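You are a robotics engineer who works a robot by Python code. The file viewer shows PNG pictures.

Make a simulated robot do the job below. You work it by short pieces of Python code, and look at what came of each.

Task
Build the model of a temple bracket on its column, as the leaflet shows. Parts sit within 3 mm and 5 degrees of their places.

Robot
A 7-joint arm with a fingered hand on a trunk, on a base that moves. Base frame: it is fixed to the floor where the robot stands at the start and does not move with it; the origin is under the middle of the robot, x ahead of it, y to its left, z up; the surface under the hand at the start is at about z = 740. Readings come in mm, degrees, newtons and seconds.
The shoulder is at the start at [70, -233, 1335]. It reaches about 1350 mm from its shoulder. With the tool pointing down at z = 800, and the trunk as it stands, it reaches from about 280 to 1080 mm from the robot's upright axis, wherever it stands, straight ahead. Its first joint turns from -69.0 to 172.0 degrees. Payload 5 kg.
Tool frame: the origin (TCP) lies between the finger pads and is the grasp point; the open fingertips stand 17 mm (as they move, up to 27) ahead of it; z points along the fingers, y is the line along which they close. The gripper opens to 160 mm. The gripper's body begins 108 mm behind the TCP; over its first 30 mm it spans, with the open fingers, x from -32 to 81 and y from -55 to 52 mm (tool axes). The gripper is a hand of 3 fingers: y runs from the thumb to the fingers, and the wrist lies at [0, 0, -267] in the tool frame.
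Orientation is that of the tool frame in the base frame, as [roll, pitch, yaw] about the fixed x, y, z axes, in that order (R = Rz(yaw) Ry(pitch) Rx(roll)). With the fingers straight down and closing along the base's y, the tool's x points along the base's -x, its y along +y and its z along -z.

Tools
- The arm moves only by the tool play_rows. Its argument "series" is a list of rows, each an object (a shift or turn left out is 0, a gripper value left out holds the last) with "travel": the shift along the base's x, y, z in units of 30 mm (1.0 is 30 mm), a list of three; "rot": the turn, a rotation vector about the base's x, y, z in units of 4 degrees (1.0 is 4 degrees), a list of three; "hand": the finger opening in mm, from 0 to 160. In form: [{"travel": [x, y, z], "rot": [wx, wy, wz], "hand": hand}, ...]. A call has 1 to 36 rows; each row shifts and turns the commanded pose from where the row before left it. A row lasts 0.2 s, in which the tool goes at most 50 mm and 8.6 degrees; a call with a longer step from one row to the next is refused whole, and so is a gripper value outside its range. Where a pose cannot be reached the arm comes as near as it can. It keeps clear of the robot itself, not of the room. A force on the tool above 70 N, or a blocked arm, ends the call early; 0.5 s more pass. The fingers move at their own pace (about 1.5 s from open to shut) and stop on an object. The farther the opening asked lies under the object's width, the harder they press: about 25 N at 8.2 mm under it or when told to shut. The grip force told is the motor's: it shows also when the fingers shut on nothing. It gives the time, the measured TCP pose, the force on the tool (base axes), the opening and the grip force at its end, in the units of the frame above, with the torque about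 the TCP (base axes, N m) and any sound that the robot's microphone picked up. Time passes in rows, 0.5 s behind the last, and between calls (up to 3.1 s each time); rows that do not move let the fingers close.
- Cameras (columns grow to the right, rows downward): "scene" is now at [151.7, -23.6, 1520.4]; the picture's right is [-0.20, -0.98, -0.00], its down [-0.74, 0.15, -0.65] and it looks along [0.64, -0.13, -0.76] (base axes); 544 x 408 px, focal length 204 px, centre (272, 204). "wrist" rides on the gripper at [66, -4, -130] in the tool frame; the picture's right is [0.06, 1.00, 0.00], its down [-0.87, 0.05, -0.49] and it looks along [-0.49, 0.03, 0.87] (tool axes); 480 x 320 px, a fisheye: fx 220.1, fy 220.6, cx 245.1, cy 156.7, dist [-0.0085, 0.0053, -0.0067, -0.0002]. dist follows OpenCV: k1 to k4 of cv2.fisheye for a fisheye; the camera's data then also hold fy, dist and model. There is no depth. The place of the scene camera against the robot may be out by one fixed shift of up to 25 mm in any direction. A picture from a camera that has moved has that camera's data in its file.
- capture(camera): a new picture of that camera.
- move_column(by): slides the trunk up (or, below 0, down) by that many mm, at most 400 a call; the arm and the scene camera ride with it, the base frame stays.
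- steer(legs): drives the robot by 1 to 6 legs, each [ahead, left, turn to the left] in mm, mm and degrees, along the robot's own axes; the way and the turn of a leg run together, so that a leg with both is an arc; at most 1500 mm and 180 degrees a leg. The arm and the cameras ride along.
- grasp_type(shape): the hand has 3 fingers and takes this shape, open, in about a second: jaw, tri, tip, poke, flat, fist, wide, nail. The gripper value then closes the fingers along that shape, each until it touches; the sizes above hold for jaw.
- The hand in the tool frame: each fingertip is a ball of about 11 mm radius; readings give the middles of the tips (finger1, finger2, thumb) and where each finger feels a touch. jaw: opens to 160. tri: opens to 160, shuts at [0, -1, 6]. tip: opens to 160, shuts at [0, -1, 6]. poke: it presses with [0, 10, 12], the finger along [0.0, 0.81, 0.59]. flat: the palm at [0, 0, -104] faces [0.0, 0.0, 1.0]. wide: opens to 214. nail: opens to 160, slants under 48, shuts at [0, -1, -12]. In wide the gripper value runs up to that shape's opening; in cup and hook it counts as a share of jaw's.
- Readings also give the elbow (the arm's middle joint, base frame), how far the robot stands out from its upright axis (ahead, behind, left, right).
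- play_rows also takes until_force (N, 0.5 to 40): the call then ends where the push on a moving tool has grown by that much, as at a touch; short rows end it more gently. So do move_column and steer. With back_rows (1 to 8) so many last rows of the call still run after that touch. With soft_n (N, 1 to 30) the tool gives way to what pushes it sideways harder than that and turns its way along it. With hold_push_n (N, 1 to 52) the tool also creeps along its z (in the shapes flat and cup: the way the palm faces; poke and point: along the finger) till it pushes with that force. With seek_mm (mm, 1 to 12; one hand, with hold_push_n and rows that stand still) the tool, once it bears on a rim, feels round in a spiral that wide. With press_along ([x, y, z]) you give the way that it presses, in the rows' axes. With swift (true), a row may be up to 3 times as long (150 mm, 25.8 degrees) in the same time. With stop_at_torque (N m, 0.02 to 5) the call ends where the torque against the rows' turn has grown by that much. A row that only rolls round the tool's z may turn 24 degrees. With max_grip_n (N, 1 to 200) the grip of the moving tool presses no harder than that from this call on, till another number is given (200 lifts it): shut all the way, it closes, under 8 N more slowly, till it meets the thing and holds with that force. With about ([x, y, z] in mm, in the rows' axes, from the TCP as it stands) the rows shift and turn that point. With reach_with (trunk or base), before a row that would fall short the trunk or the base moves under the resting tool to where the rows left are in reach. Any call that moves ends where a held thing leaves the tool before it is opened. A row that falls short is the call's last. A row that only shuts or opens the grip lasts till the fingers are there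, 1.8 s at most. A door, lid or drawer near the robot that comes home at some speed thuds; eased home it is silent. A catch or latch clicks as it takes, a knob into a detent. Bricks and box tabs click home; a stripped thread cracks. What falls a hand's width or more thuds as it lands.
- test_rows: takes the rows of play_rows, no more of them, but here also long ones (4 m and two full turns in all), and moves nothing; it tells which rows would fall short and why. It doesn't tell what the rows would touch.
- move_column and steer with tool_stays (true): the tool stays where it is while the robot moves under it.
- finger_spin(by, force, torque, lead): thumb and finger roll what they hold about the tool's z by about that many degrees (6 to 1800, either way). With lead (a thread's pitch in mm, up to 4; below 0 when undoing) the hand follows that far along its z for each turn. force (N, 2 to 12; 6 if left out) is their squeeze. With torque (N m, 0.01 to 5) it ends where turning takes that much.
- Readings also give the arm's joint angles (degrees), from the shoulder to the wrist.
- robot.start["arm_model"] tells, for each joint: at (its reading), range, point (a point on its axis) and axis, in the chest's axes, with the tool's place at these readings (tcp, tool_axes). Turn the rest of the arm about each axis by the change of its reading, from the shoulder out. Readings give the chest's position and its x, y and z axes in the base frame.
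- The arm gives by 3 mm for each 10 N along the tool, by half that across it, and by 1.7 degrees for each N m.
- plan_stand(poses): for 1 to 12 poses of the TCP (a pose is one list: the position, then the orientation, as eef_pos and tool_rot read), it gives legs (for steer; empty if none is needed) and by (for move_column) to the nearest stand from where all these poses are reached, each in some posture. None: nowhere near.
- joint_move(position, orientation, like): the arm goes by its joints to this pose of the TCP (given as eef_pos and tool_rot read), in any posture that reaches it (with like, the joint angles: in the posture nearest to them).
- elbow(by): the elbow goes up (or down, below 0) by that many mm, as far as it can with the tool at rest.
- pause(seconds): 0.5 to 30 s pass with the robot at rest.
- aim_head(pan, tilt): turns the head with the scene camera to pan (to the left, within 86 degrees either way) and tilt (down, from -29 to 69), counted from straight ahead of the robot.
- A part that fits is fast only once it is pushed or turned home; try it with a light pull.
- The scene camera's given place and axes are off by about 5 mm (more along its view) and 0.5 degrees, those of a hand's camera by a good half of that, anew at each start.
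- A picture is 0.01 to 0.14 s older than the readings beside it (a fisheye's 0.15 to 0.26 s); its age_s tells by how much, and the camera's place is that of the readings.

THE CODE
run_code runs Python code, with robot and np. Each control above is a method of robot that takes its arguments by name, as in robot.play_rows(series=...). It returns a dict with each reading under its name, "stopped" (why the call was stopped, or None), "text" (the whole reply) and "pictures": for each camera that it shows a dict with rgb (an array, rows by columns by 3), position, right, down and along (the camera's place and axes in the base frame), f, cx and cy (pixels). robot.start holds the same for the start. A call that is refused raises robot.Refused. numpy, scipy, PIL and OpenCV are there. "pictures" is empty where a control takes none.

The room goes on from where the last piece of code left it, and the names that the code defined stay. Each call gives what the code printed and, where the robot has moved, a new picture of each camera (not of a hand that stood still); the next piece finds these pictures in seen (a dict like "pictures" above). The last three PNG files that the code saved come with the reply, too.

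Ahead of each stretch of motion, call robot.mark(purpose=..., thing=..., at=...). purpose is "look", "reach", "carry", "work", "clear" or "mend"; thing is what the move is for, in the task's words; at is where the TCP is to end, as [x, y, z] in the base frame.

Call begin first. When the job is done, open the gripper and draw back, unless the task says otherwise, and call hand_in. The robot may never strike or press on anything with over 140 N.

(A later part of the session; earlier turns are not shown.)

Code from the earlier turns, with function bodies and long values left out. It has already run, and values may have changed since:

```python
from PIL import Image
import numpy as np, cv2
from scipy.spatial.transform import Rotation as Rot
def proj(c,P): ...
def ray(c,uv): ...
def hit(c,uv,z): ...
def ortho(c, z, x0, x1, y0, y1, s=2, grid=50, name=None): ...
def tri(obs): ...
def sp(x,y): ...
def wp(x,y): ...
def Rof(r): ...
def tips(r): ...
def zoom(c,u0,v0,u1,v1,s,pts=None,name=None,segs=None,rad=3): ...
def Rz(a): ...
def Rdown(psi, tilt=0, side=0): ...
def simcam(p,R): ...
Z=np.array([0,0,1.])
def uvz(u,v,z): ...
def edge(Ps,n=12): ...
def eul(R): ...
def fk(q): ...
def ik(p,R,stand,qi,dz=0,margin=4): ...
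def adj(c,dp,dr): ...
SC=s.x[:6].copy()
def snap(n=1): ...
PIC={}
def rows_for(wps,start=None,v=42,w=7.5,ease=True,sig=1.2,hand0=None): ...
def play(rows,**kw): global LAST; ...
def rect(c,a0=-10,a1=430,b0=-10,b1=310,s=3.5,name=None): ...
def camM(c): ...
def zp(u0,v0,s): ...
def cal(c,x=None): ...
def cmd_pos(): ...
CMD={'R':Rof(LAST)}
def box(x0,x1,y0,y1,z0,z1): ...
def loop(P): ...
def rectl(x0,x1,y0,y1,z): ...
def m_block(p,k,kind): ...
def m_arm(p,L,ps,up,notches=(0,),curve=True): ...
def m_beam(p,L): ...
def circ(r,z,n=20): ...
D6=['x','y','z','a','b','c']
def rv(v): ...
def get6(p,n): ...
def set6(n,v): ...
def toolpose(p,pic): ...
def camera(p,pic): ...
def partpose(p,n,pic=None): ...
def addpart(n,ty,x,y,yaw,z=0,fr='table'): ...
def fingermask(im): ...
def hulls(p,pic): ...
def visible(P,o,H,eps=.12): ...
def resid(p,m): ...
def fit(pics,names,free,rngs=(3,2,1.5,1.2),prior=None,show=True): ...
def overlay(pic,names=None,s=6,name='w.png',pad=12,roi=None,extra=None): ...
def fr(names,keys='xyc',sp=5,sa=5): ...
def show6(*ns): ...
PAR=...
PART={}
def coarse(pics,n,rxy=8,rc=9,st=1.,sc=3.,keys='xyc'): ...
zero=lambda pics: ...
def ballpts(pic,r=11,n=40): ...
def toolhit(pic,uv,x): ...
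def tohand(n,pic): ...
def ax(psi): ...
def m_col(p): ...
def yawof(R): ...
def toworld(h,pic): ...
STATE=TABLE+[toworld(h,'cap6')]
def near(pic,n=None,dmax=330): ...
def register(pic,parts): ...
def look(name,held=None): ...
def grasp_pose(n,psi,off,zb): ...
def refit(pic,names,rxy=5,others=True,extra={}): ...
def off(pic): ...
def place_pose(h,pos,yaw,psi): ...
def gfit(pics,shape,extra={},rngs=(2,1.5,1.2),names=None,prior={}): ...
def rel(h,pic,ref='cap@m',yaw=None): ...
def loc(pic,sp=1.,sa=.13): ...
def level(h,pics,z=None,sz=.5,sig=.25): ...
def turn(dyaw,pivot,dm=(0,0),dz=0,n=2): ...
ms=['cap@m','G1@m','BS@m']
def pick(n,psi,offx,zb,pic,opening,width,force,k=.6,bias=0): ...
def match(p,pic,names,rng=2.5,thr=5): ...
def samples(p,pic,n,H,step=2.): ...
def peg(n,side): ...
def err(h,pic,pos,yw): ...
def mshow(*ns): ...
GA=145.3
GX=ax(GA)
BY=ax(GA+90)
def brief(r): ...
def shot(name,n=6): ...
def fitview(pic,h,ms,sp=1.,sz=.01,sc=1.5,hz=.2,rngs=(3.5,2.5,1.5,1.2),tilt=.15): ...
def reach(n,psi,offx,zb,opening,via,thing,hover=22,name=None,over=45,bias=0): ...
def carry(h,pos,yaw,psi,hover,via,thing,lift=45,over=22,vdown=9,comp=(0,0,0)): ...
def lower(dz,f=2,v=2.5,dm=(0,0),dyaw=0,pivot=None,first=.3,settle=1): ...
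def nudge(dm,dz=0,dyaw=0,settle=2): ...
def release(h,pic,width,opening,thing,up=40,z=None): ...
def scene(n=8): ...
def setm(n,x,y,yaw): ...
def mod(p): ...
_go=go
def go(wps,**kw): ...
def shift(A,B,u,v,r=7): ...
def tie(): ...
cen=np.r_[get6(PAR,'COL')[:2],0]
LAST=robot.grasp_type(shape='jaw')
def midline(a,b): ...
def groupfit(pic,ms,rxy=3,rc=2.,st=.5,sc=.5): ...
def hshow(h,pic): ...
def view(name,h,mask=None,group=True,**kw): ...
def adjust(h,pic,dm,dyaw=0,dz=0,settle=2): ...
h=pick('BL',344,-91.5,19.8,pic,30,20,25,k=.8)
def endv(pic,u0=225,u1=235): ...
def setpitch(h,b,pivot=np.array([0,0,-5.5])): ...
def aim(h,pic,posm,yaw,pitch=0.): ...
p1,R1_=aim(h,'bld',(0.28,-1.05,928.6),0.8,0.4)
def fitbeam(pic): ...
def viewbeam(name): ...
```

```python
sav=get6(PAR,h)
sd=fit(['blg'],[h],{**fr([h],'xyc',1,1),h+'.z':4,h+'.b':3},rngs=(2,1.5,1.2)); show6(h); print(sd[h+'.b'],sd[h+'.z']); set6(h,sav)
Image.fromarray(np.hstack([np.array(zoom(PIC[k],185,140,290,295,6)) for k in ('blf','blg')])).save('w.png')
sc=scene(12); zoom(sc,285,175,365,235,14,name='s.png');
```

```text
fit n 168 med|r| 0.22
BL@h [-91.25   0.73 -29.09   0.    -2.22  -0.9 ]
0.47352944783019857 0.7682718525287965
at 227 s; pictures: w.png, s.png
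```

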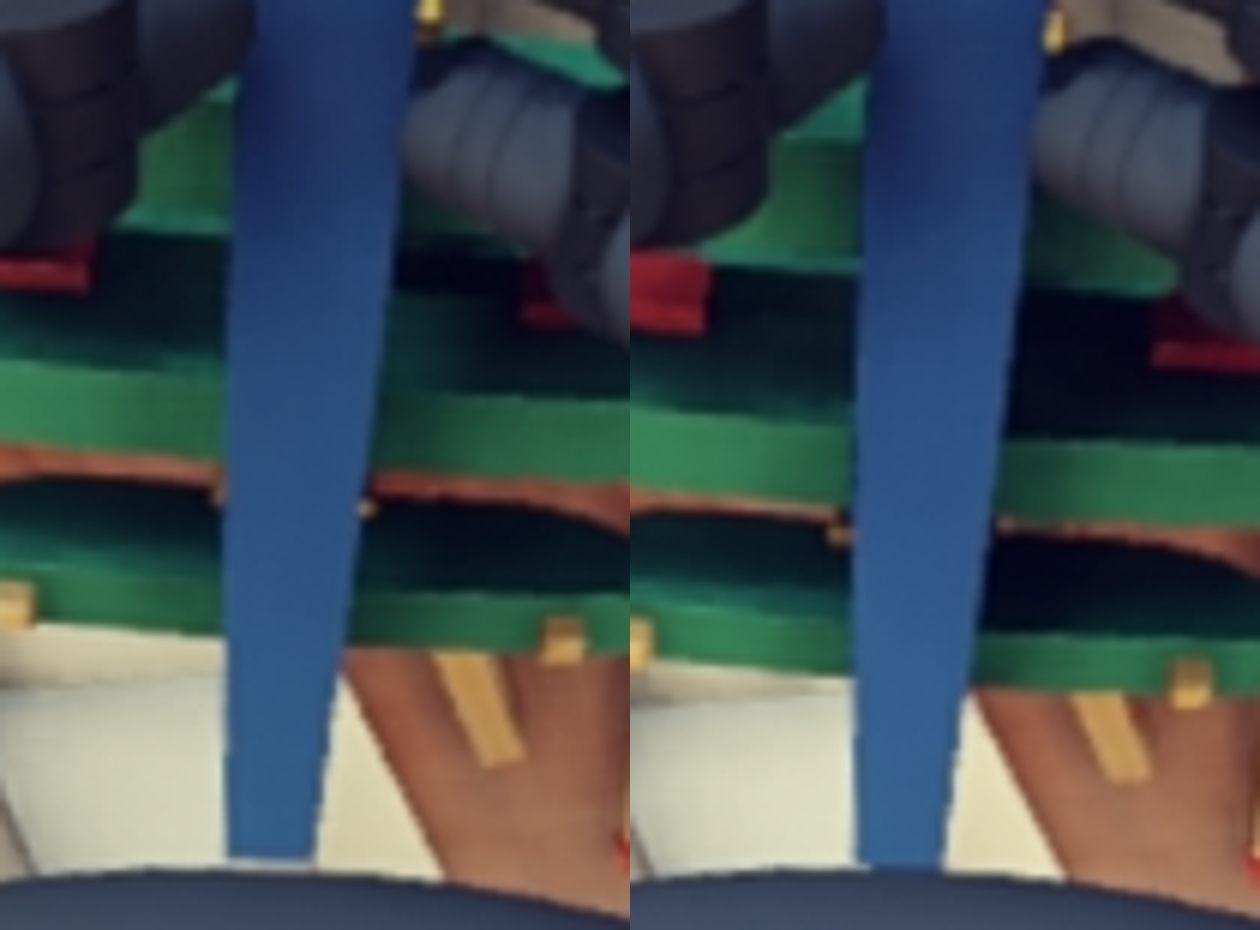

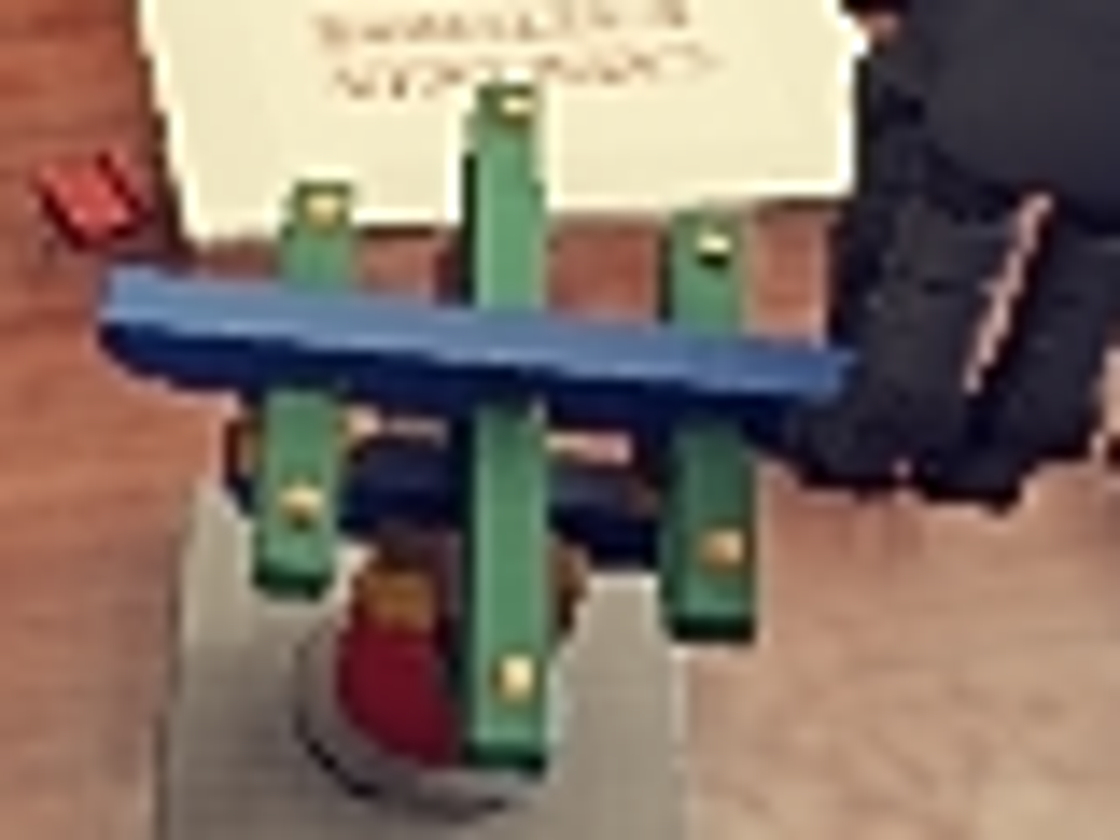

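```python
_camera=camera
def camera(p,pic):
    if PIC[pic].get('fixed'):
        d=get6(p,pic); return adj(PIC[pic],d[:3],d[3:])
    return _camera(p,pic)
SCAL=[np.r_[Rz(-14.7)@SC[:3],Rz(-14.7)@SC[3:]]]
def sceneshot(name,parts,n=16):
    c=scene(n); c['fixed']=True; c['parts']=list(parts); PIC[name]=c; set6(name,SCAL[0])
    f=cv2.GaussianBlur(c['rgb'],(0,0),.6).astype(int); m=((f.max(-1)<85)&(abs(f[...,2]-f[...,0])<22)&(abs(f[...,1]-f[...,0])<14)).astype(np.uint8)
    c['mask']=cv2.dilate(cv2.morphologyEx(m,cv2.MORPH_OPEN,np.ones((5,5),np.uint8)),np.ones((3,3),np.uint8))>0
    return name
def worldcopy(h,pic,n='beam@w'):
    t,R=partpose(PAR,h,pic); y=yawof(R); ab=np.degrees(Rot.from_matrix(R@Rz(-y)).as_rotvec()); PART[n]=(PART[h][0],'world'); set6(n,np.r_[t,ab[:2],y]); return n
def sidebeam(name,wpic):
    w=worldcopy(h,wpic); sceneshot(name,STATE+[w])
    fit([name],['COL','LG@m','G2@m','G3@m','R2','R1','WL','W1','R8','W2'],{**fr([name],'xyz',6,1),**fr([name],'abc',1,.4)},rngs=(2.5,2,1.5,1.2),show=False); SCAL[0]=get6(PAR,name)
    sd=fit([name],[w],{w+'.z':4,w+'.a':3,w+'.b':3,w+'.x':.1,w+'.y':.1},rngs=(1.5,1.2,1.2),show=False); t,R=partpose(PAR,w)
    e=R[:,0]*np.sign(R[:,0]@BY); print('underside z at G2, LG, G3:',[round(float((t+e*s)[2]),1) for s in(-54,0,54)],'sd',round(sd[w+'.z'],2))
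sidebeam('s_blg','blg'); print(SCAL[0]); overlay('s_blg',roi=[285,175,365,255],s=12);
```

```text
underside z at G2, LG, G3: [921.0, 920.9, 920.7] sd 1.02
[ -6.39225295   4.00460214 -11.61936981  -0.19456277   0.04413903   0.1931555 ]
at 227 s; pictures: w.png
```

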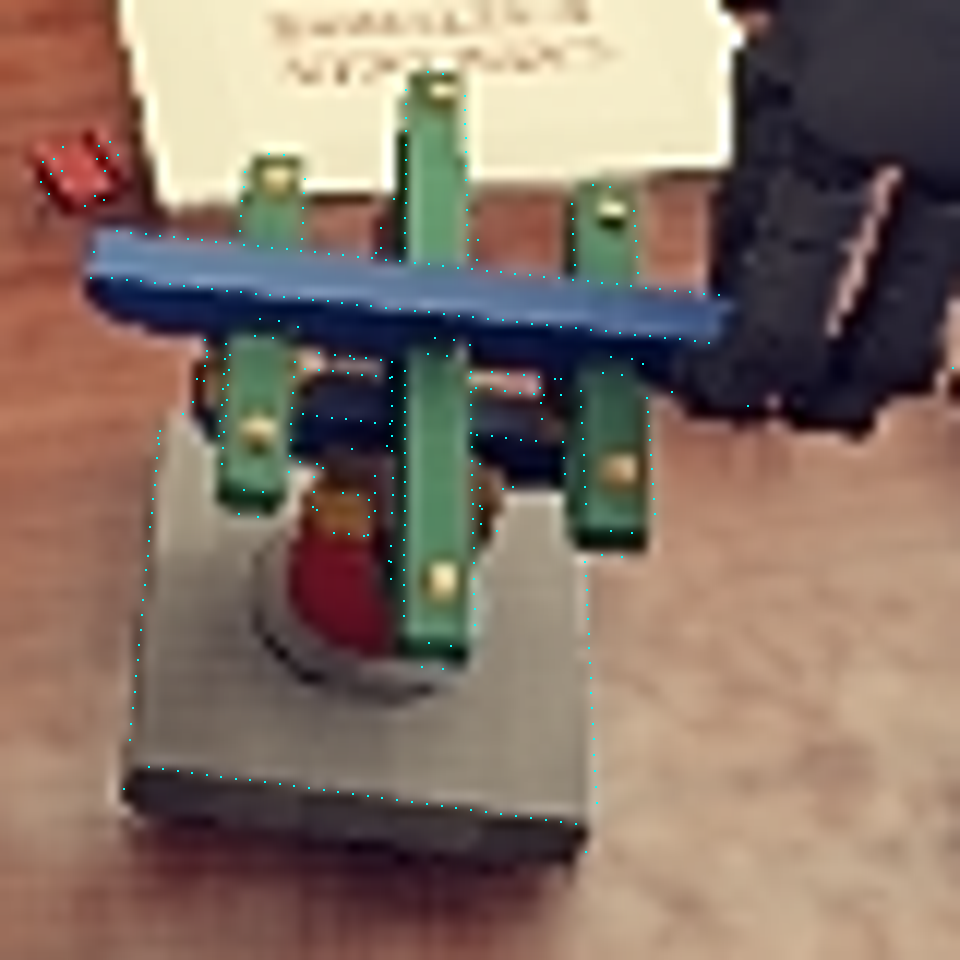

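```python
r=lower(10.5,2.0,1.5,dm=(-0.1,-0.55),first=.5,settle=1)
def viewbeam(name):
    look(name,h); loc(name)
    ns=near(name,dmax=420); mm=['LG@m','G2@m','G3@m']
    fit([name],ns,{**fr([name],D6,1.,.13),**fr(mm,'xyc',.5,.5),**fr([h],'xyc',1,1)},rngs=(2,1.5,1.2),show=False); mshow(*mm); hshow(h,name); show6(h)
    sidebeam('s_'+name,name)
setpitch(h,-1.7); viewbeam('blh')
```

```text
t 229.1 pos [620.9, -290.3, 935.5] rot [-180.0, 2.2, -123.2] F [-0.1, -0.4, -0.2] w 15.2 grip 22.3 q7 -12.9  touch: [[14.3, 11.1, 5.9], [-15.5, 10.3, 6.5], [0.5, -9.2, 4.8]]
LG@m [  0.11  -1.38 901.6 ] yaw 0.24 | G2@m [  0.9  -55.21 901.6 ] yaw 0.26 | G3@m [ -0.12  52.33 901.6 ] yaw 0.13 | 
held [  0.16  -1.74 909.25] yaw 0.5 tilt [0.   0.88] off [ 1.3 -1.2 -1.4]
BL@h [-91.36   0.94 -27.76   0.    -1.7   -1.  ]
underside z at G2, LG, G3: [910.5, 910.2, 909.8] sd 1.02
at 229 s; pictures: scene, wrist
```

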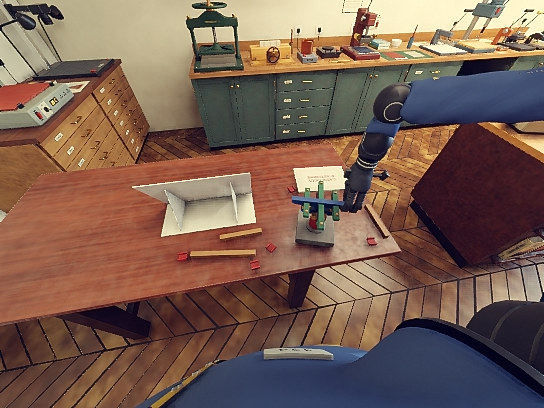

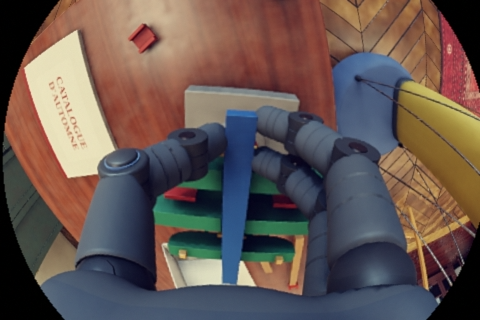

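```python
r=lower(9,2.0,1.5,settle=1)
viewbeam('bli')
```

```text
t 231.2 pos [621.0, -290.6, 927.6] rot [-180.0, 2.4, -123.1] F [-0.9, -0.2, 1.2] w 15.2 grip 22.2 q7 -13.4 stopped in row 7: the force on the tool changed by as much a touch: [[15.0, 10.9, 6.1], [-15.6, 10.0, 6.0], [-0.2, -8.9, 4.8]]
   cmd now [ 620.3 -290.5  927. ]
LG@m [  0.19  -1.37 901.6 ] yaw 0.22 | G2@m [  0.59 -55.32 901.6 ] yaw 0.43 | G3@m [ -0.15  52.46 901.6 ] yaw 0.36 | 
held [ -0.24  -1.82 900.74] yaw 0.5 tilt [-0.11  0.42] off [ 0.3 -1.9 -1.9]
BL@h [-91.32   0.77 -27.76   0.    -1.7   -0.87]
underside z at G2, LG, G3: [903.0, 902.8, 902.7] sd 1.14
at 231 s; pictures: scene, wrist
```

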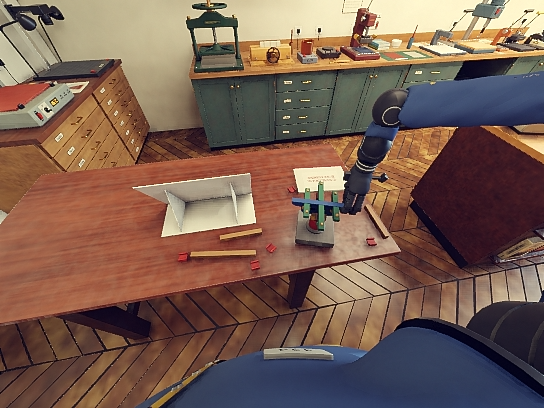

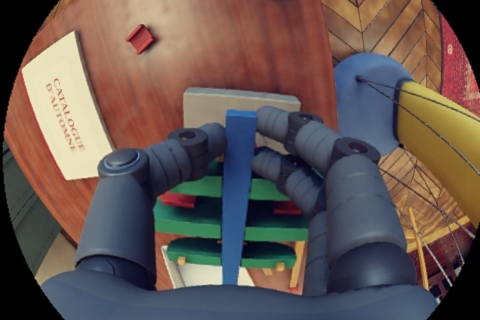

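```python
r=adjust(h,'bli',(0,1.1),-0.3,0.7)
viewbeam('blj')
```

```text
t 231.8 pos [618.1, -291.8, 928.7] rot [180.0, 2.3, -123.2] F [-0.1, 1.5, -1.3] w 15.2 grip 22.2 q7 -13.4  mean force: [0.71, 0.87, -0.21] touch: [[15.0, 11.3, 5.5], [-15.0, 10.9, 6.7], [0.0, -9.2, 5.7]]
LG@m [  0.32  -1.38 901.6 ] yaw 0.3 | G2@m [  0.36 -55.36 901.6 ] yaw 0.28 | G3@m [ -0.06  52.45 901.6 ] yaw 0.4 | 
held [ -0.07  -0.66 901.9 ] yaw 0.42 tilt [-0.08  0.47] off [ 0.2 -1.8 -1.5]
BL@h [-91.34   0.89 -27.76   0.    -1.7   -0.96]
underside z at G2, LG, G3: [902.9, 902.6, 902.2] sd 1.11
at 232 s; pictures: scene, wrist
```

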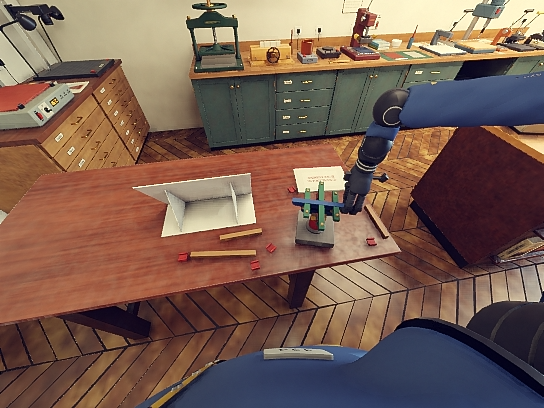

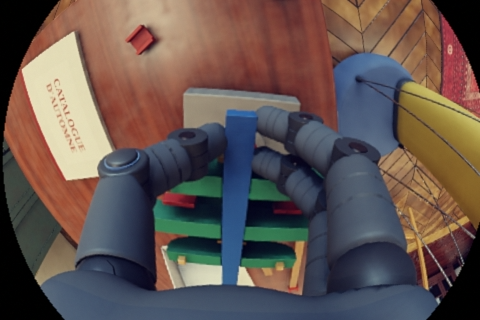

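```python
r=nudge((0.1,0.7),0.1,settle=1)
look('blk',h); loc('blk')
n=release(h,'blk',20,30,"long blue beam",z=901.6)
r=go([(CMD['p']+[0,0,38],None,None,14),(cen-40*BY+[0,0,995],Rdown(235.3),38,34)],settle=2)
view('m3',None,sz=.7); overlay('m3',roi=[60,0,420,200],s=4)
# R7 was modelled the wrong way round: refit it from the views near it
for y0 in (7,):
    set6('R7',[712,-425,0,0,0,y0]); coarse(['bld','ble','blh'],'R7',10,12); fit(['bld','ble','blh','y2e','r6c'],['R7'],fr(['R7']))
for n in ['R1','R2','R3','R5','R7','R8']: show6(n)
```

```text
t 232.3 pos [618.8, -292.4, 928.3] rot [180.0, 2.3, -123.2] F [0.2, 1.2, -0.4] w 15.2 grip 22.3 q7 -13.5  touch: [[14.6, 11.9, 6.2], [-15.3, 10.4, 5.7], [0.0, -8.6, 5.5]]
t 233.7 pos [618.7, -292.6, 928.5] rot [180.0, 2.3, -123.2] F [-0.1, 0.0, 0.2] w 30.1 grip 0.2 q7 -13.6  mean force: [0.19, 0.24, -0.03]
t 236.3 pos [693.2, -181.1, 995.0] rot [-179.9, 0.5, -124.7] F [-0.6, -0.5, 0.1] w 37.7 grip 0.0 q7 3.5  mean force: [0.31, -0.11, -0.07]
group [-0.3  0.4] 0.0
cap@m [ -0.08  -0.88 839.88] yaw -0.01 | G1@m [ -0.5   -0.04 864.29] yaw 0.15 | BS@m [ -0.5   -0.04 864.3 ] yaw 0.19 | R4@m [-54.62  -1.05 890.07] yaw -0.59 | R6@m [ 54.08  -0.52 889.85] yaw 0.16 | Y1@m [ -0.04 -54.71 889.93] yaw 0.05 | Y2@m [ -0.63  53.55 889.87] yaw 0.36 | LG@m [  0.1   -0.41 902.15] yaw 0.55 | G2@m [ -0.22 -54.85 901.33] yaw 0.36 | G3@m [ -0.26  53.74 901.82] yaw 0.54 | BL@m [ -0.07  -0.11 901.66] yaw 0.48 | 
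fit n 252 med|r| 0.52
R1 [628.51  88.86   0.     0.     0.    80.17]
R2 [669.64   0.46   0.     0.     0.   -69.07]
R3 [786.25 339.54   0.     0.     0.    74.48]
R5 [ 929.49 -241.31    0.      0.      0.     -3.62]
R7 [ 706.83 -419.94    0.      0.      0.      3.73]
R8 [ 507.02 -393.58    0.      0.      0.     71.7 ]
at 236 s; pictures: scene, wrist, w.png
```

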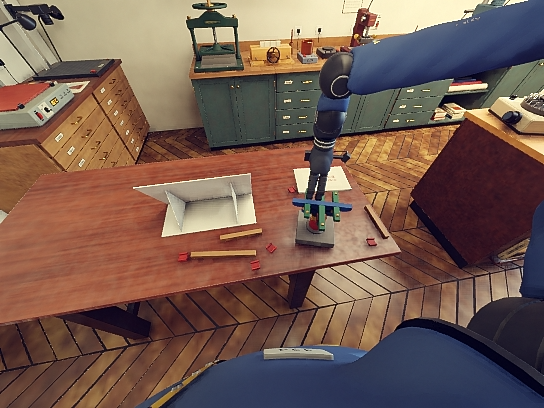

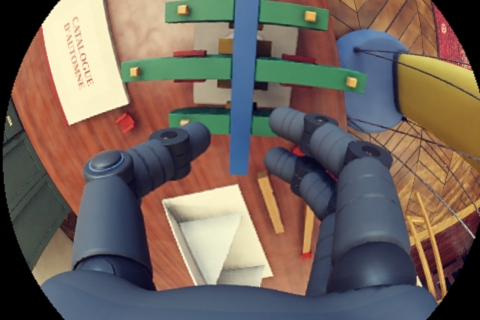

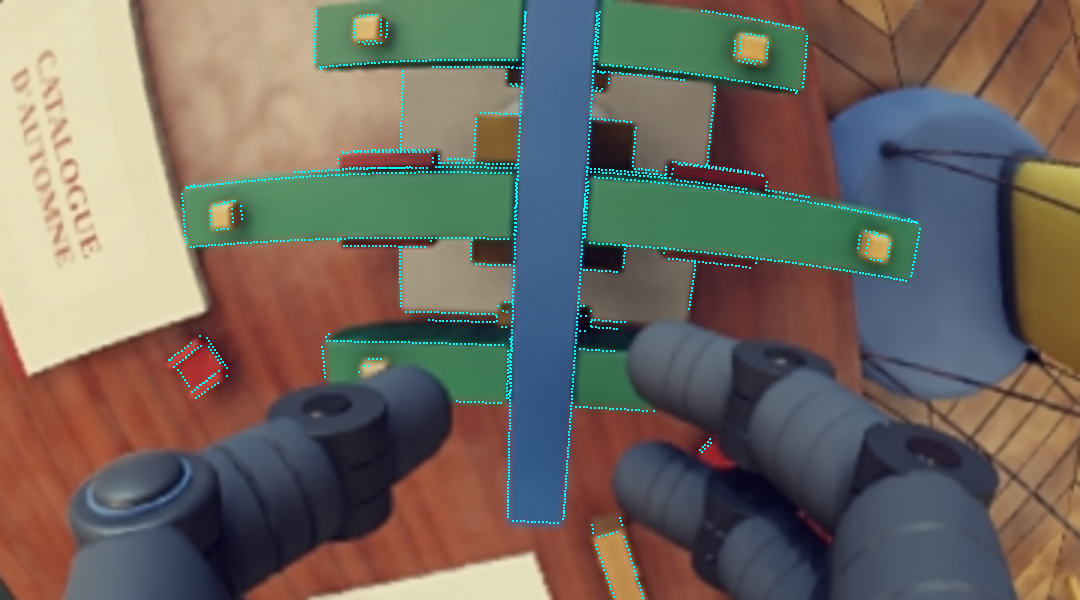

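```python
for n in ['LG@m','G2@m','G3@m','BL@m']: PAR[n+'.z']=901.8
for n in ['R4@m','R6@m','Y1@m','Y2@m']: PAR[n+'.z']=889.9
Z5=927.2
CMD['R']=CMD['R']@rv([0,-0.3,0])   # steady pitch seen in the last readings
pic=reach('R2',291,0,14.2,43,[((680,-80,975),Rdown(262),None),((672,-10,900),Rdown(285),None)],"small red block")
if pic:
    h=pick('R2',291,0,14.2,pic,41,32,10,k=.7); overlay('r2b',roi=[180,80,310,200],s=4)
```

```text
t 239.6 pos [669.1, -0.4, 782.6] rot [-179.9, 0.2, -69.1] F [0.6, -0.4, -0.4] w 42.4 grip 0.0 q7 -34.8 
fit n 378 med|r| 0.13
R2 refit by [-0.4   0.65  0.    0.    0.   -0.49] off [-0.27 -0.22 -0.27] [ 0.05 -0.05 -0.04]
t 240.7 pos [668.6, 0.6, 760.2] rot [180.0, 0.3, -69.7] F [1.0, 0.2, 1.1] w 41.0 grip 0.1 q7 -35.5 
t 241.9 pos [668.6, 0.7, 760.5] rot [-179.9, 0.2, -69.6] F [-0.3, 0.0, 0.2] w 29.0 grip 9.5 q7 -35.5  mean force: [-0.12, -0.11, 0.34] touch: [[14.7, 15.6, 6.2], [-14.5, 15.1, 5.7], [-0.1, -15.7, 4.2]]
moved by grip [-0.2   0.15  0.    0.    0.   -1.73] off [-0.3 -0.1 -0.8]
R2@h [ -0.17   0.39 -19.37  -0.16  -0.04  -1.61]
at 242 s; pictures: scene, wrist, w.png
```

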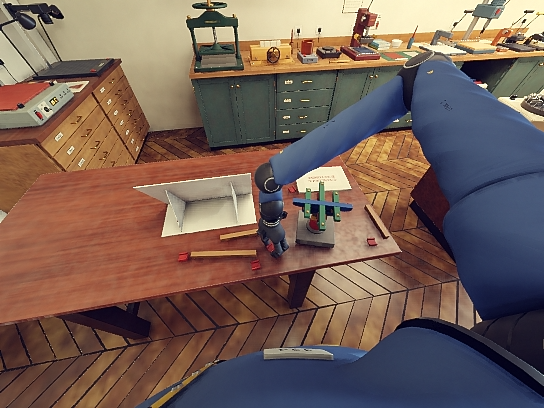

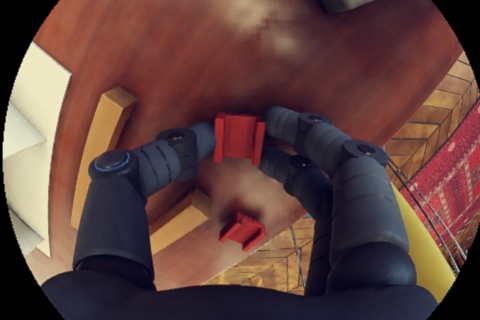

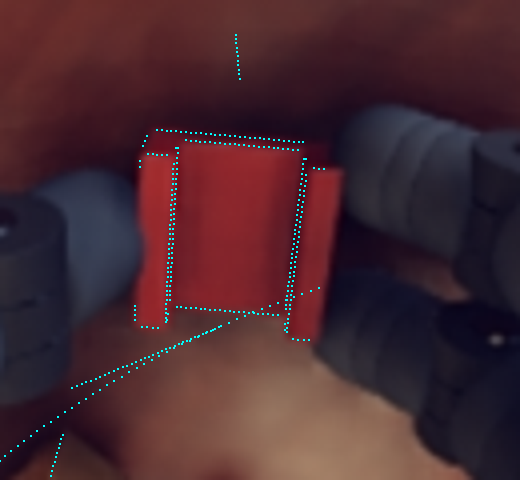

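```python
import inspect
print(CMD, h, ms, STATE)
show6(h)
for n in STATE: show6(n)
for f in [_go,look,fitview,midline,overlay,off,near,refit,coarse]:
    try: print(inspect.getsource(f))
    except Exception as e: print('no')
print(peg('G2@m',GX))
```

```text
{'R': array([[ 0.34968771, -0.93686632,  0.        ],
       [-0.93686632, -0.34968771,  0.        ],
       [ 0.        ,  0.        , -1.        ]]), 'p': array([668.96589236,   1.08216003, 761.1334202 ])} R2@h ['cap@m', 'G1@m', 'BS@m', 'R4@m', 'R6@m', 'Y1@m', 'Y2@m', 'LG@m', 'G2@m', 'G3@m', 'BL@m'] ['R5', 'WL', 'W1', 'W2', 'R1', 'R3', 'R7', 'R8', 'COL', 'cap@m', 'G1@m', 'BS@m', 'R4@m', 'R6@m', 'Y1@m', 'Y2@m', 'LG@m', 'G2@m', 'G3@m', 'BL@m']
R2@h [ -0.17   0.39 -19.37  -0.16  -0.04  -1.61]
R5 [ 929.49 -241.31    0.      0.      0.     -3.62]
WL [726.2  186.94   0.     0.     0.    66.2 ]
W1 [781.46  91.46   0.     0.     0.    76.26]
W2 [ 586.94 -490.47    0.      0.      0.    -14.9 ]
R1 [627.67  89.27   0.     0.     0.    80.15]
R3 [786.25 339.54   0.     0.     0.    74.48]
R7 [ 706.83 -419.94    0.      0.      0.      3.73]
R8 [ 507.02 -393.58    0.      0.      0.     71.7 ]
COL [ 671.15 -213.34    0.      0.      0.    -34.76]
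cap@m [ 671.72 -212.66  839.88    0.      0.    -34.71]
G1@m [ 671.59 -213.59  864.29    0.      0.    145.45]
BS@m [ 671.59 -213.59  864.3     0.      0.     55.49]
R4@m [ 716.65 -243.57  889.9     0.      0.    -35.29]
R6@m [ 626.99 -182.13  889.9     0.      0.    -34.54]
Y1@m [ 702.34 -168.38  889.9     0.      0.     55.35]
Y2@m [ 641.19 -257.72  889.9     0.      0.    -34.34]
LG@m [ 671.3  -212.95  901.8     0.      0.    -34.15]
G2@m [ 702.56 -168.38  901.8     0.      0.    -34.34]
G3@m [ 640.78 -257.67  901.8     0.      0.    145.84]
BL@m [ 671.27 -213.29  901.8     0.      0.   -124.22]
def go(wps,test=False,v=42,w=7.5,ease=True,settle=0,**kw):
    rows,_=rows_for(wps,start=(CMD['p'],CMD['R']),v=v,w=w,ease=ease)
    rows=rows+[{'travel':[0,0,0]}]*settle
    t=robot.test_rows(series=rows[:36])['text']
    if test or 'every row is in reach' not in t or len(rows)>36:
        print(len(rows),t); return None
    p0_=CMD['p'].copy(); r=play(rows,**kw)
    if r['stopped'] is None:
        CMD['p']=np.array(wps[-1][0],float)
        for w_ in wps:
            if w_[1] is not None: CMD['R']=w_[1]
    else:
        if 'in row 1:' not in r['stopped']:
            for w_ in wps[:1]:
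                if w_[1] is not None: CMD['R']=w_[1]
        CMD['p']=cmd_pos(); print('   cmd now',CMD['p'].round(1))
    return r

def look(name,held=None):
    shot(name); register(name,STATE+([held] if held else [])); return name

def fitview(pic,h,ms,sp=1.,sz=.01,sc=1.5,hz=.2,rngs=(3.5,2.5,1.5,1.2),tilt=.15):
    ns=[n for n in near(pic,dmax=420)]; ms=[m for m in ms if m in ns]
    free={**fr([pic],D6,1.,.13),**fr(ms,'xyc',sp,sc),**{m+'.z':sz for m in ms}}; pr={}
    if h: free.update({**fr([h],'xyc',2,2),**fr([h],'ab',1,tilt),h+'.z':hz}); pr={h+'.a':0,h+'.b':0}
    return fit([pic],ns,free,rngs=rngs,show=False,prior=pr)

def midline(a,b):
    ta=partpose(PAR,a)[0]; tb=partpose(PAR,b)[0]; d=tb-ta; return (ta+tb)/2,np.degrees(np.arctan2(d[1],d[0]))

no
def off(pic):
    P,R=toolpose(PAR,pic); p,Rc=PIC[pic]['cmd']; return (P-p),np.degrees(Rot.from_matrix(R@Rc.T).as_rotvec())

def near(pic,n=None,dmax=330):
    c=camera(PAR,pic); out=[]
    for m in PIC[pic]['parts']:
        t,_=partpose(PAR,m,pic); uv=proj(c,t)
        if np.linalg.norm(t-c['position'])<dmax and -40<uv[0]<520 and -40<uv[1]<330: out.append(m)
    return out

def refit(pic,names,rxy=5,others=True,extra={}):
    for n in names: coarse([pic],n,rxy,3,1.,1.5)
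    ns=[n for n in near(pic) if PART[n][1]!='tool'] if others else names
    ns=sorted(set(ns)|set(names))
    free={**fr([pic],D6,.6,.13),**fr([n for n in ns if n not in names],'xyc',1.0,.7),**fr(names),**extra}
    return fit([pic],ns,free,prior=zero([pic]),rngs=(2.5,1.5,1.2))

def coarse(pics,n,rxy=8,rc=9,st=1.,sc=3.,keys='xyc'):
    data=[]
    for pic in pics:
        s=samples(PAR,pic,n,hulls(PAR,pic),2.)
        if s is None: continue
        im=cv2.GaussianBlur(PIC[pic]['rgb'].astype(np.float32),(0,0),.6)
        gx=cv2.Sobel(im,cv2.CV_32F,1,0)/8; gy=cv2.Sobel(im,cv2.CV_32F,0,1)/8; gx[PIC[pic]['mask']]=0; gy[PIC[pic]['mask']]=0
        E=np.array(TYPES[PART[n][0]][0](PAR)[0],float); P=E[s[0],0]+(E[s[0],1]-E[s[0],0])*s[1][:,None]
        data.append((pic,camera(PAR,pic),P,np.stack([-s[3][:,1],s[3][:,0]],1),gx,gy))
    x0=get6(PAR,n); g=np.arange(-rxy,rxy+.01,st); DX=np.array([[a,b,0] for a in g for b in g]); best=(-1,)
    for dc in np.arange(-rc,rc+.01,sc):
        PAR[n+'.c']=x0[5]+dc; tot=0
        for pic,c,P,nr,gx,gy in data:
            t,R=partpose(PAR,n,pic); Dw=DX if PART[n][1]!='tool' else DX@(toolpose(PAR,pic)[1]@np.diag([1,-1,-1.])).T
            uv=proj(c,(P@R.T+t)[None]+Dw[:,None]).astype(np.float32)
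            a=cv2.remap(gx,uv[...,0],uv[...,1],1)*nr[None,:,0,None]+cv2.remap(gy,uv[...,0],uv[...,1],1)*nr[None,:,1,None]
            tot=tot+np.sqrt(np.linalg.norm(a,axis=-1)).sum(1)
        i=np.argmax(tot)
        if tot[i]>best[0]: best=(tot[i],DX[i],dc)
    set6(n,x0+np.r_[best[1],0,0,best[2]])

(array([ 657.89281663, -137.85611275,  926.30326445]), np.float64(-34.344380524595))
at 242 s; pictures: none, as the robot has not moved
```

```python
Z5=927.2
pos,yw=peg('G2@m',GX); pos[2]=Z5
r=carry(h,pos,yw,325,10,[(np.array([668,-15,900.]),Rdown(305),None),(np.array([664,-60,978.]),Rdown(320),None)],'red block')
if r and not r['stopped']:
    view('r2c',h); e,dy=err(h,'r2c',pos,yw); overlay('r2c',roi=(120,60,380,300),s=4)
```

```text
t 245.0 pos [657.6, -139.2, 957.6] rot [-179.8, 0.4, -33.0] F [-0.1, 0.5, 0.2] w 29.1 grip 9.6 q7 -81.0  touch: [[14.5, 15.7, 6.2], [-15.6, 15.9, 6.3], [0.4, -15.6, 3.8]]
group [0. 0.] 0.0
cap@m [ -0.07  -0.93 839.88] yaw -0.06 | G1@m [ -0.08  -0.71 864.29] yaw 0.48 | BS@m [ -0.08  -0.71 864.3 ] yaw 0.67 | R4@m [-54.41  -1.08 889.9 ] yaw -0.46 | R6@m [ 54.05  -0.63 889.9 ] yaw 0.21 | Y1@m [  0.05 -54.58 889.9 ] yaw 0.12 | Y2@m [ -0.58  53.71 889.9 ] yaw 0.34 | LG@m [  0.35  -0.15 901.8 ] yaw 0.48 | G2@m [ -0.42 -54.53 901.8 ] yaw 0.76 | G3@m [ -0.33  54.27 901.8 ] yaw 0.38 | BL@m [ -0.36  -0.99 901.8 ] yaw 0.68 | 
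held [ 54.03 -55.58 936.54] yaw -0.99 tilt [-0.28 -0.28] off [ 0.3 -1.3 -0.7]
to go (model axes) [-0.16  1.07 -9.34] yaw 1.35 tilt [-0.28 -0.28] off [ 0.3 -1.3 -0.7]
at 245 s; pictures: scene, wrist, w.png
```

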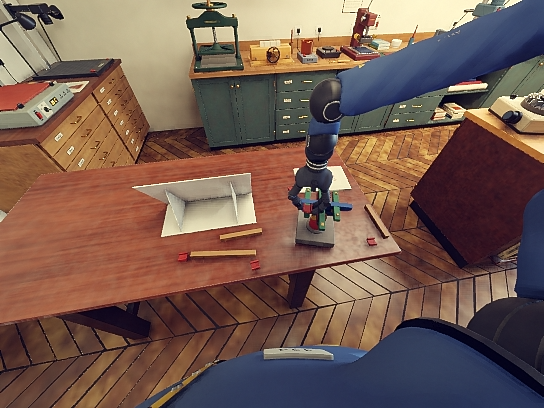

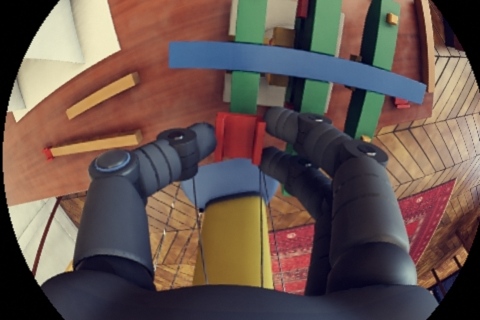

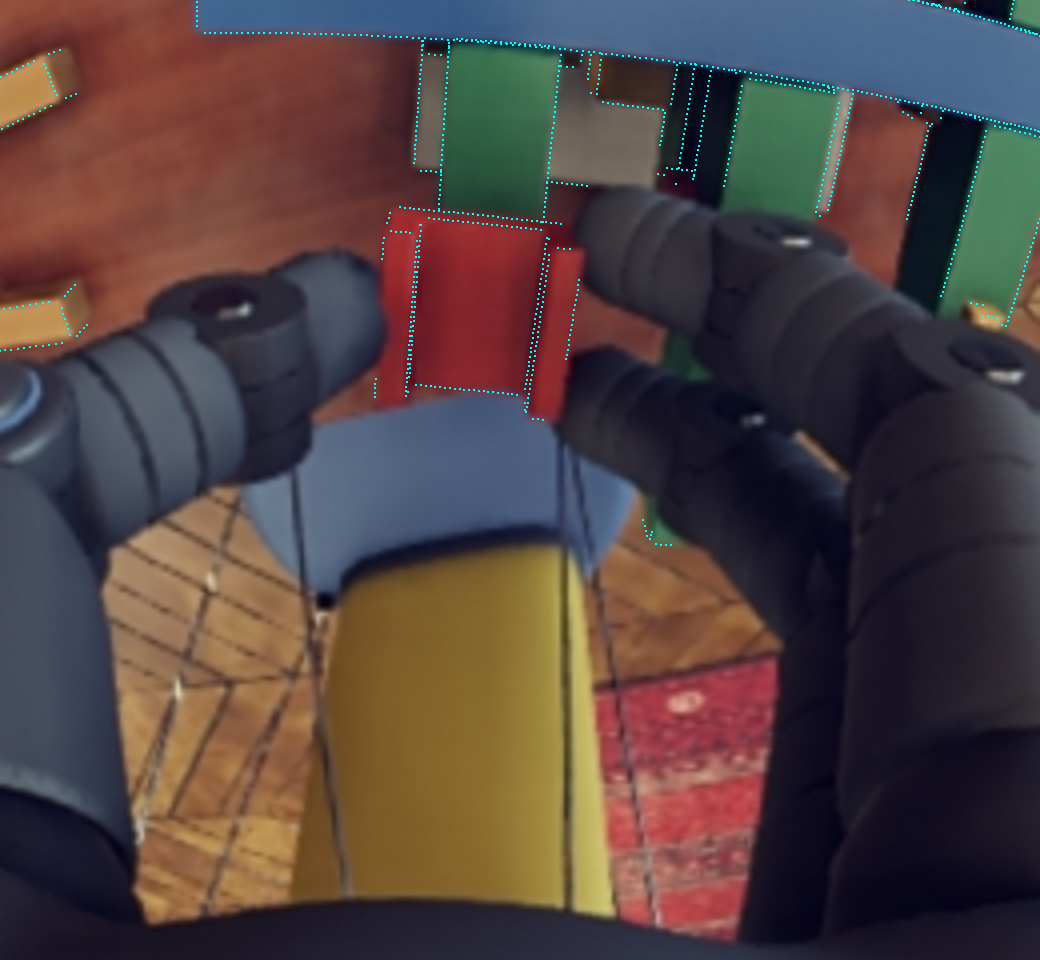

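```python
pos,yw=peg('G2@m',GX); pos[2]=Z5
e,dy=err(h,'r2c',pos,yw)
c=partpose(PAR,h,'r2c')[0]
r=lower(10.8,1.8,2,dm=e[:2]*.9,dyaw=1.4,pivot=c)
view('r2d',h); e,dy=err(h,'r2d',pos,yw); overlay('r2d',roi=(120,60,380,300),s=4)
```

```text
to go (model axes) [-0.36  1.76 -9.34] yaw 1.75 tilt [-0.28 -0.28] off [ 0.3 -1.3 -0.7]
t 247.0 pos [656.8, -140.3, 949.5] rot [-179.8, 0.4, -31.6] F [-0.3, 0.0, 0.2] w 29.1 grip 10.1 q7 -82.7 stopped in row 7: the force on the tool changed by as much a touch: [[14.7, 16.4, 6.0], [-15.3, 15.6, 5.9], [-1.1, -16.9, 3.8]]
   cmd now [ 657.1 -140.1  948.7]
group [0.4 0.3] 0.0
cap@m [ -0.24  -0.48 839.88] yaw -0.3 | G1@m [ -0.01  -0.47 864.29] yaw 0.64 | BS@m [ -0.01  -0.47 864.3 ] yaw 0.71 | R4@m [-54.36  -0.83 889.9 ] yaw -0.57 | R6@m [ 54.37  -0.26 889.9 ] yaw 0.21 | Y1@m [  0.55 -54.1  889.9 ] yaw 0.08 | Y2@m [ -0.52  54.08 889.9 ] yaw 0.16 | LG@m [  1.16   0.07 901.8 ] yaw 0.75 | G2@m [  0.65 -54.09 901.8 ] yaw 0.38 | G3@m [  0.51  54.54 901.8 ] yaw 0.2 | BL@m [  0.65  -1.37 901.8 ] yaw 0.69 | 
held [ 52.65 -54.17 929.04] yaw 0.09 tilt [-0.99  0.02] off [-1.  -1.7 -0.3]
to go (model axes) [ 1.03  0.36 -1.84] yaw 0.67 tilt [-0.99  0.02] off [-1.  -1.7 -0.3]
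at 247 s; pictures: scene, wrist, w.png
```

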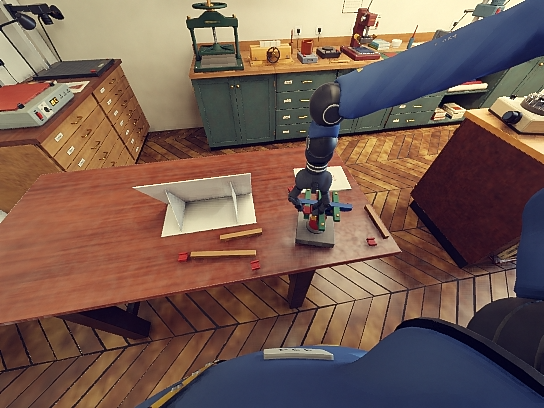

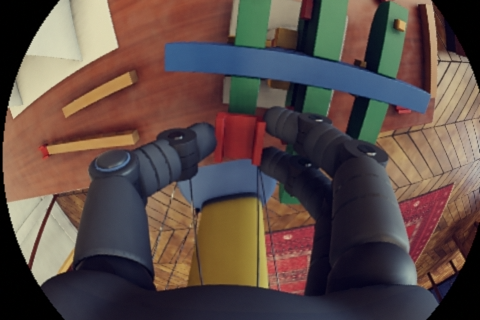

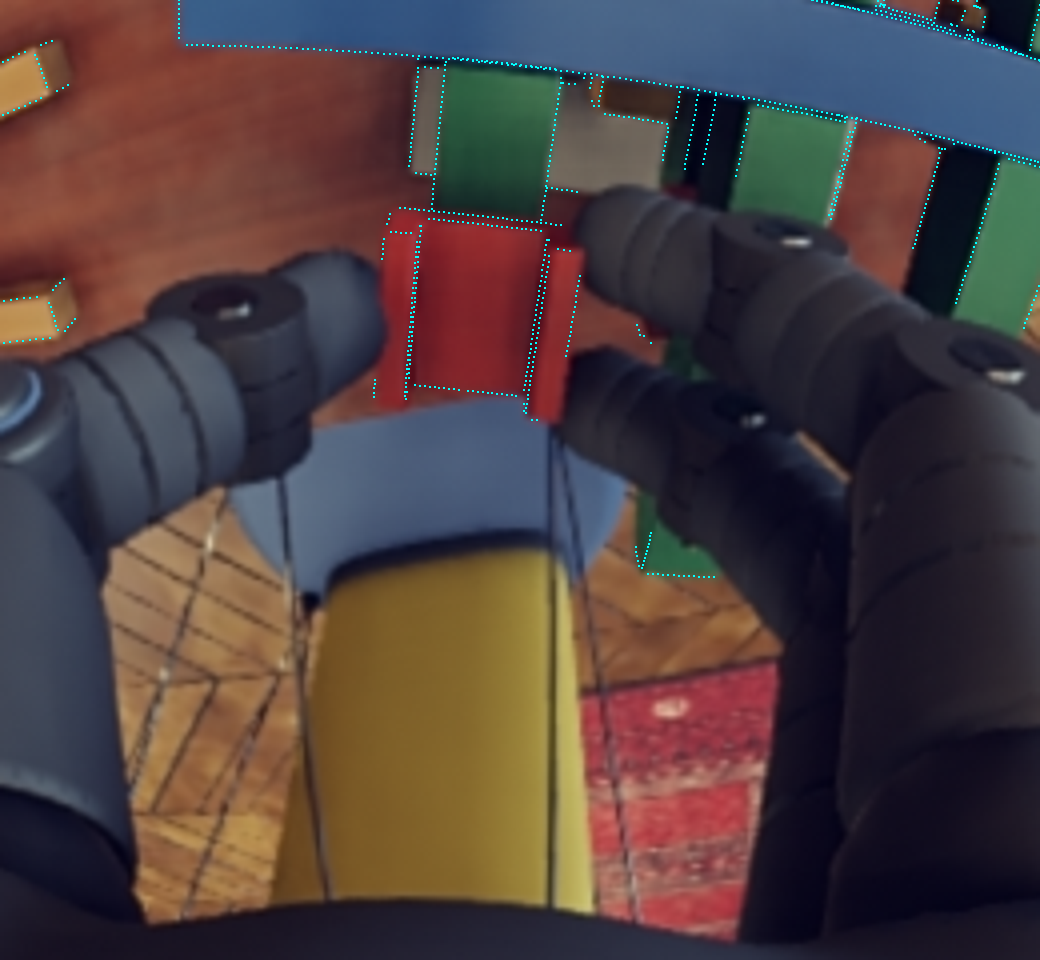

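```python
view('r2e',h); e,dy=err(h,'r2e',pos,yw)
a=PIC['r2c']['rgb']; b=PIC['r2e']['rgb']
from PIL import Image
Image.fromarray(np.hstack([cv2.resize(x[0:200,150:400],None,fx=3,fy=3,interpolation=cv2.INTER_CUBIC) for x in (a,b)])).save('c.png')
print(LAST['text'])
```

```text
group [0. 0.] 0.0
cap@m [ -0.32  -0.47 839.88] yaw -0.24 | G1@m [ -0.12  -0.47 864.29] yaw 0.65 | BS@m [ -0.12  -0.47 864.3 ] yaw 0.63 | R4@m [-54.51  -0.83 889.9 ] yaw -0.6 | R6@m [ 54.23  -0.12 889.9 ] yaw 0.21 | Y1@m [  0.57 -54.04 889.9 ] yaw 0.27 | Y2@m [ -0.51  54.2  889.9 ] yaw 0.15 | LG@m [  1.37   0.08 901.8 ] yaw 0.75 | G2@m [  0.89 -54.15 901.8 ] yaw 0.31 | G3@m [  0.7   54.69 901.8 ] yaw 0.14 | BL@m [  0.86  -1.66 901.8 ] yaw 0.71 | 
held [ 52.84 -54.23 929.32] yaw -0.02 tilt [-0.9   0.01] off [-0.8 -1.7 -0.1]
to go (model axes) [ 0.84  0.41 -2.12] yaw 0.78 tilt [-0.9   0.01] off [-0.8 -1.7 -0.1]
time: 247.0
eef_pos: [656.8, -140.3, 949.5]
tool_rot: [-179.8, 0.4, -31.6]
wrist_force: [-0.3, 0.0, 0.2]
moment: [0.03, 0.02, 0.01]
width: 29.1
finger_force: 10.1
shape: jaw
fingertips: [[15.4, 24.9, 5.8], [-15.1, 24.1, 6.2], [-0.2, -24.7, 3.7]]
touch: [[14.7, 16.4, 6.0], [-15.3, 15.6, 5.9], [-1.1, -16.9, 3.8]]
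joint angles: [113.6, 45.5, -124.9, 130.3, -66.2, 1.6, -82.7]
elbow: [457.0, -473.7, 1483.8]
joints allow a turn about the tool's z of: [250.0, -90.0]
trunk travel left (down, up): [-727.0, 213.0]
robot x, y, heading: [160.4, 231.7, -14.7]
stands out: [664.0, 280.0, 280.0, 714.0]
chest position: [166.1, 229.1, 1336.3]
chest axes: [[0.9683, -0.2499, -0.0039], [0.2499, 0.9683, 0.0043], [0.0027, -0.0051, 1.0]]
head pan, tilt: [-11.5, 49.1]
stopped in row 7: the force on the tool changed by as much as was asked; the commanded pose now lies on the row's line, as far along as the tool got
at 247 s; pictures: c.png
```

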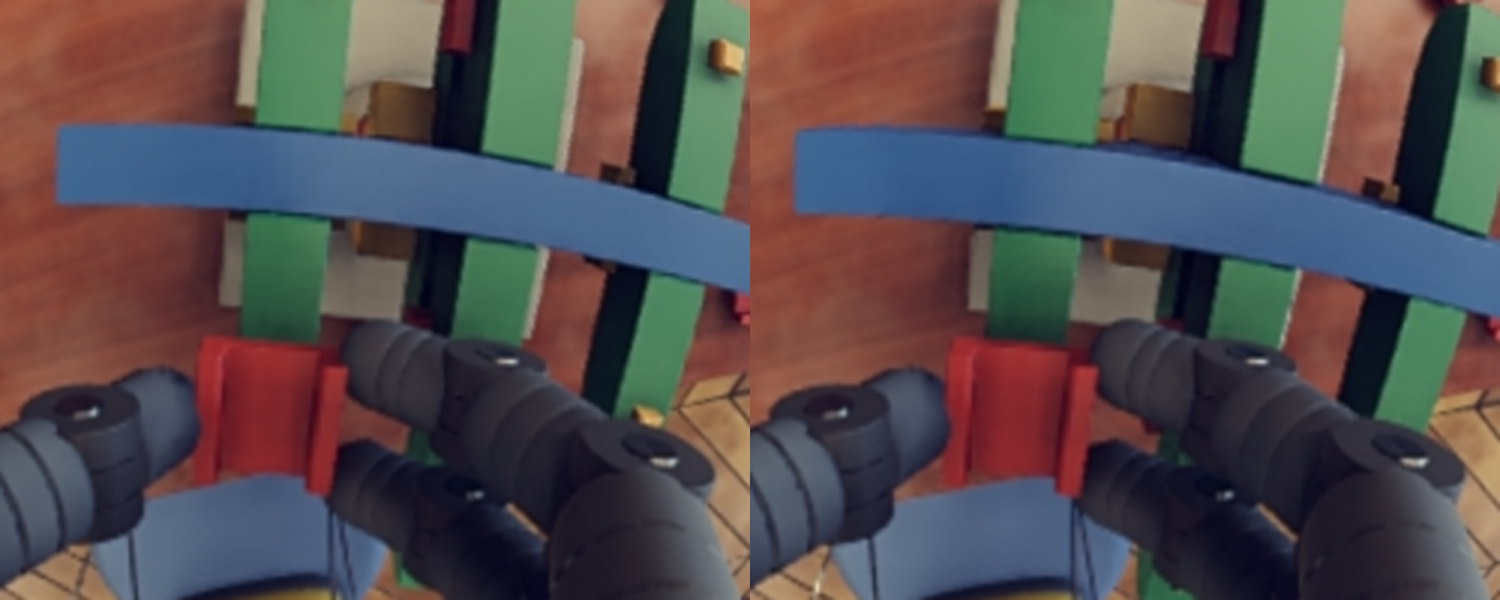

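```python
overlay('r2e',roi=(150,0,450,220),s=4)
import shutil; shutil.copy('w.png','w2.png')
print(get6(PAR,'r2c').round(2),get6(PAR,'r2e').round(2))
```

```text
[ 1.11  1.92 -0.66 -0.35  0.35 -0.08] [ 1.92  1.21 -0.77  0.08  0.65  0.04]
at 247 s; pictures: w.png, w2.png
```

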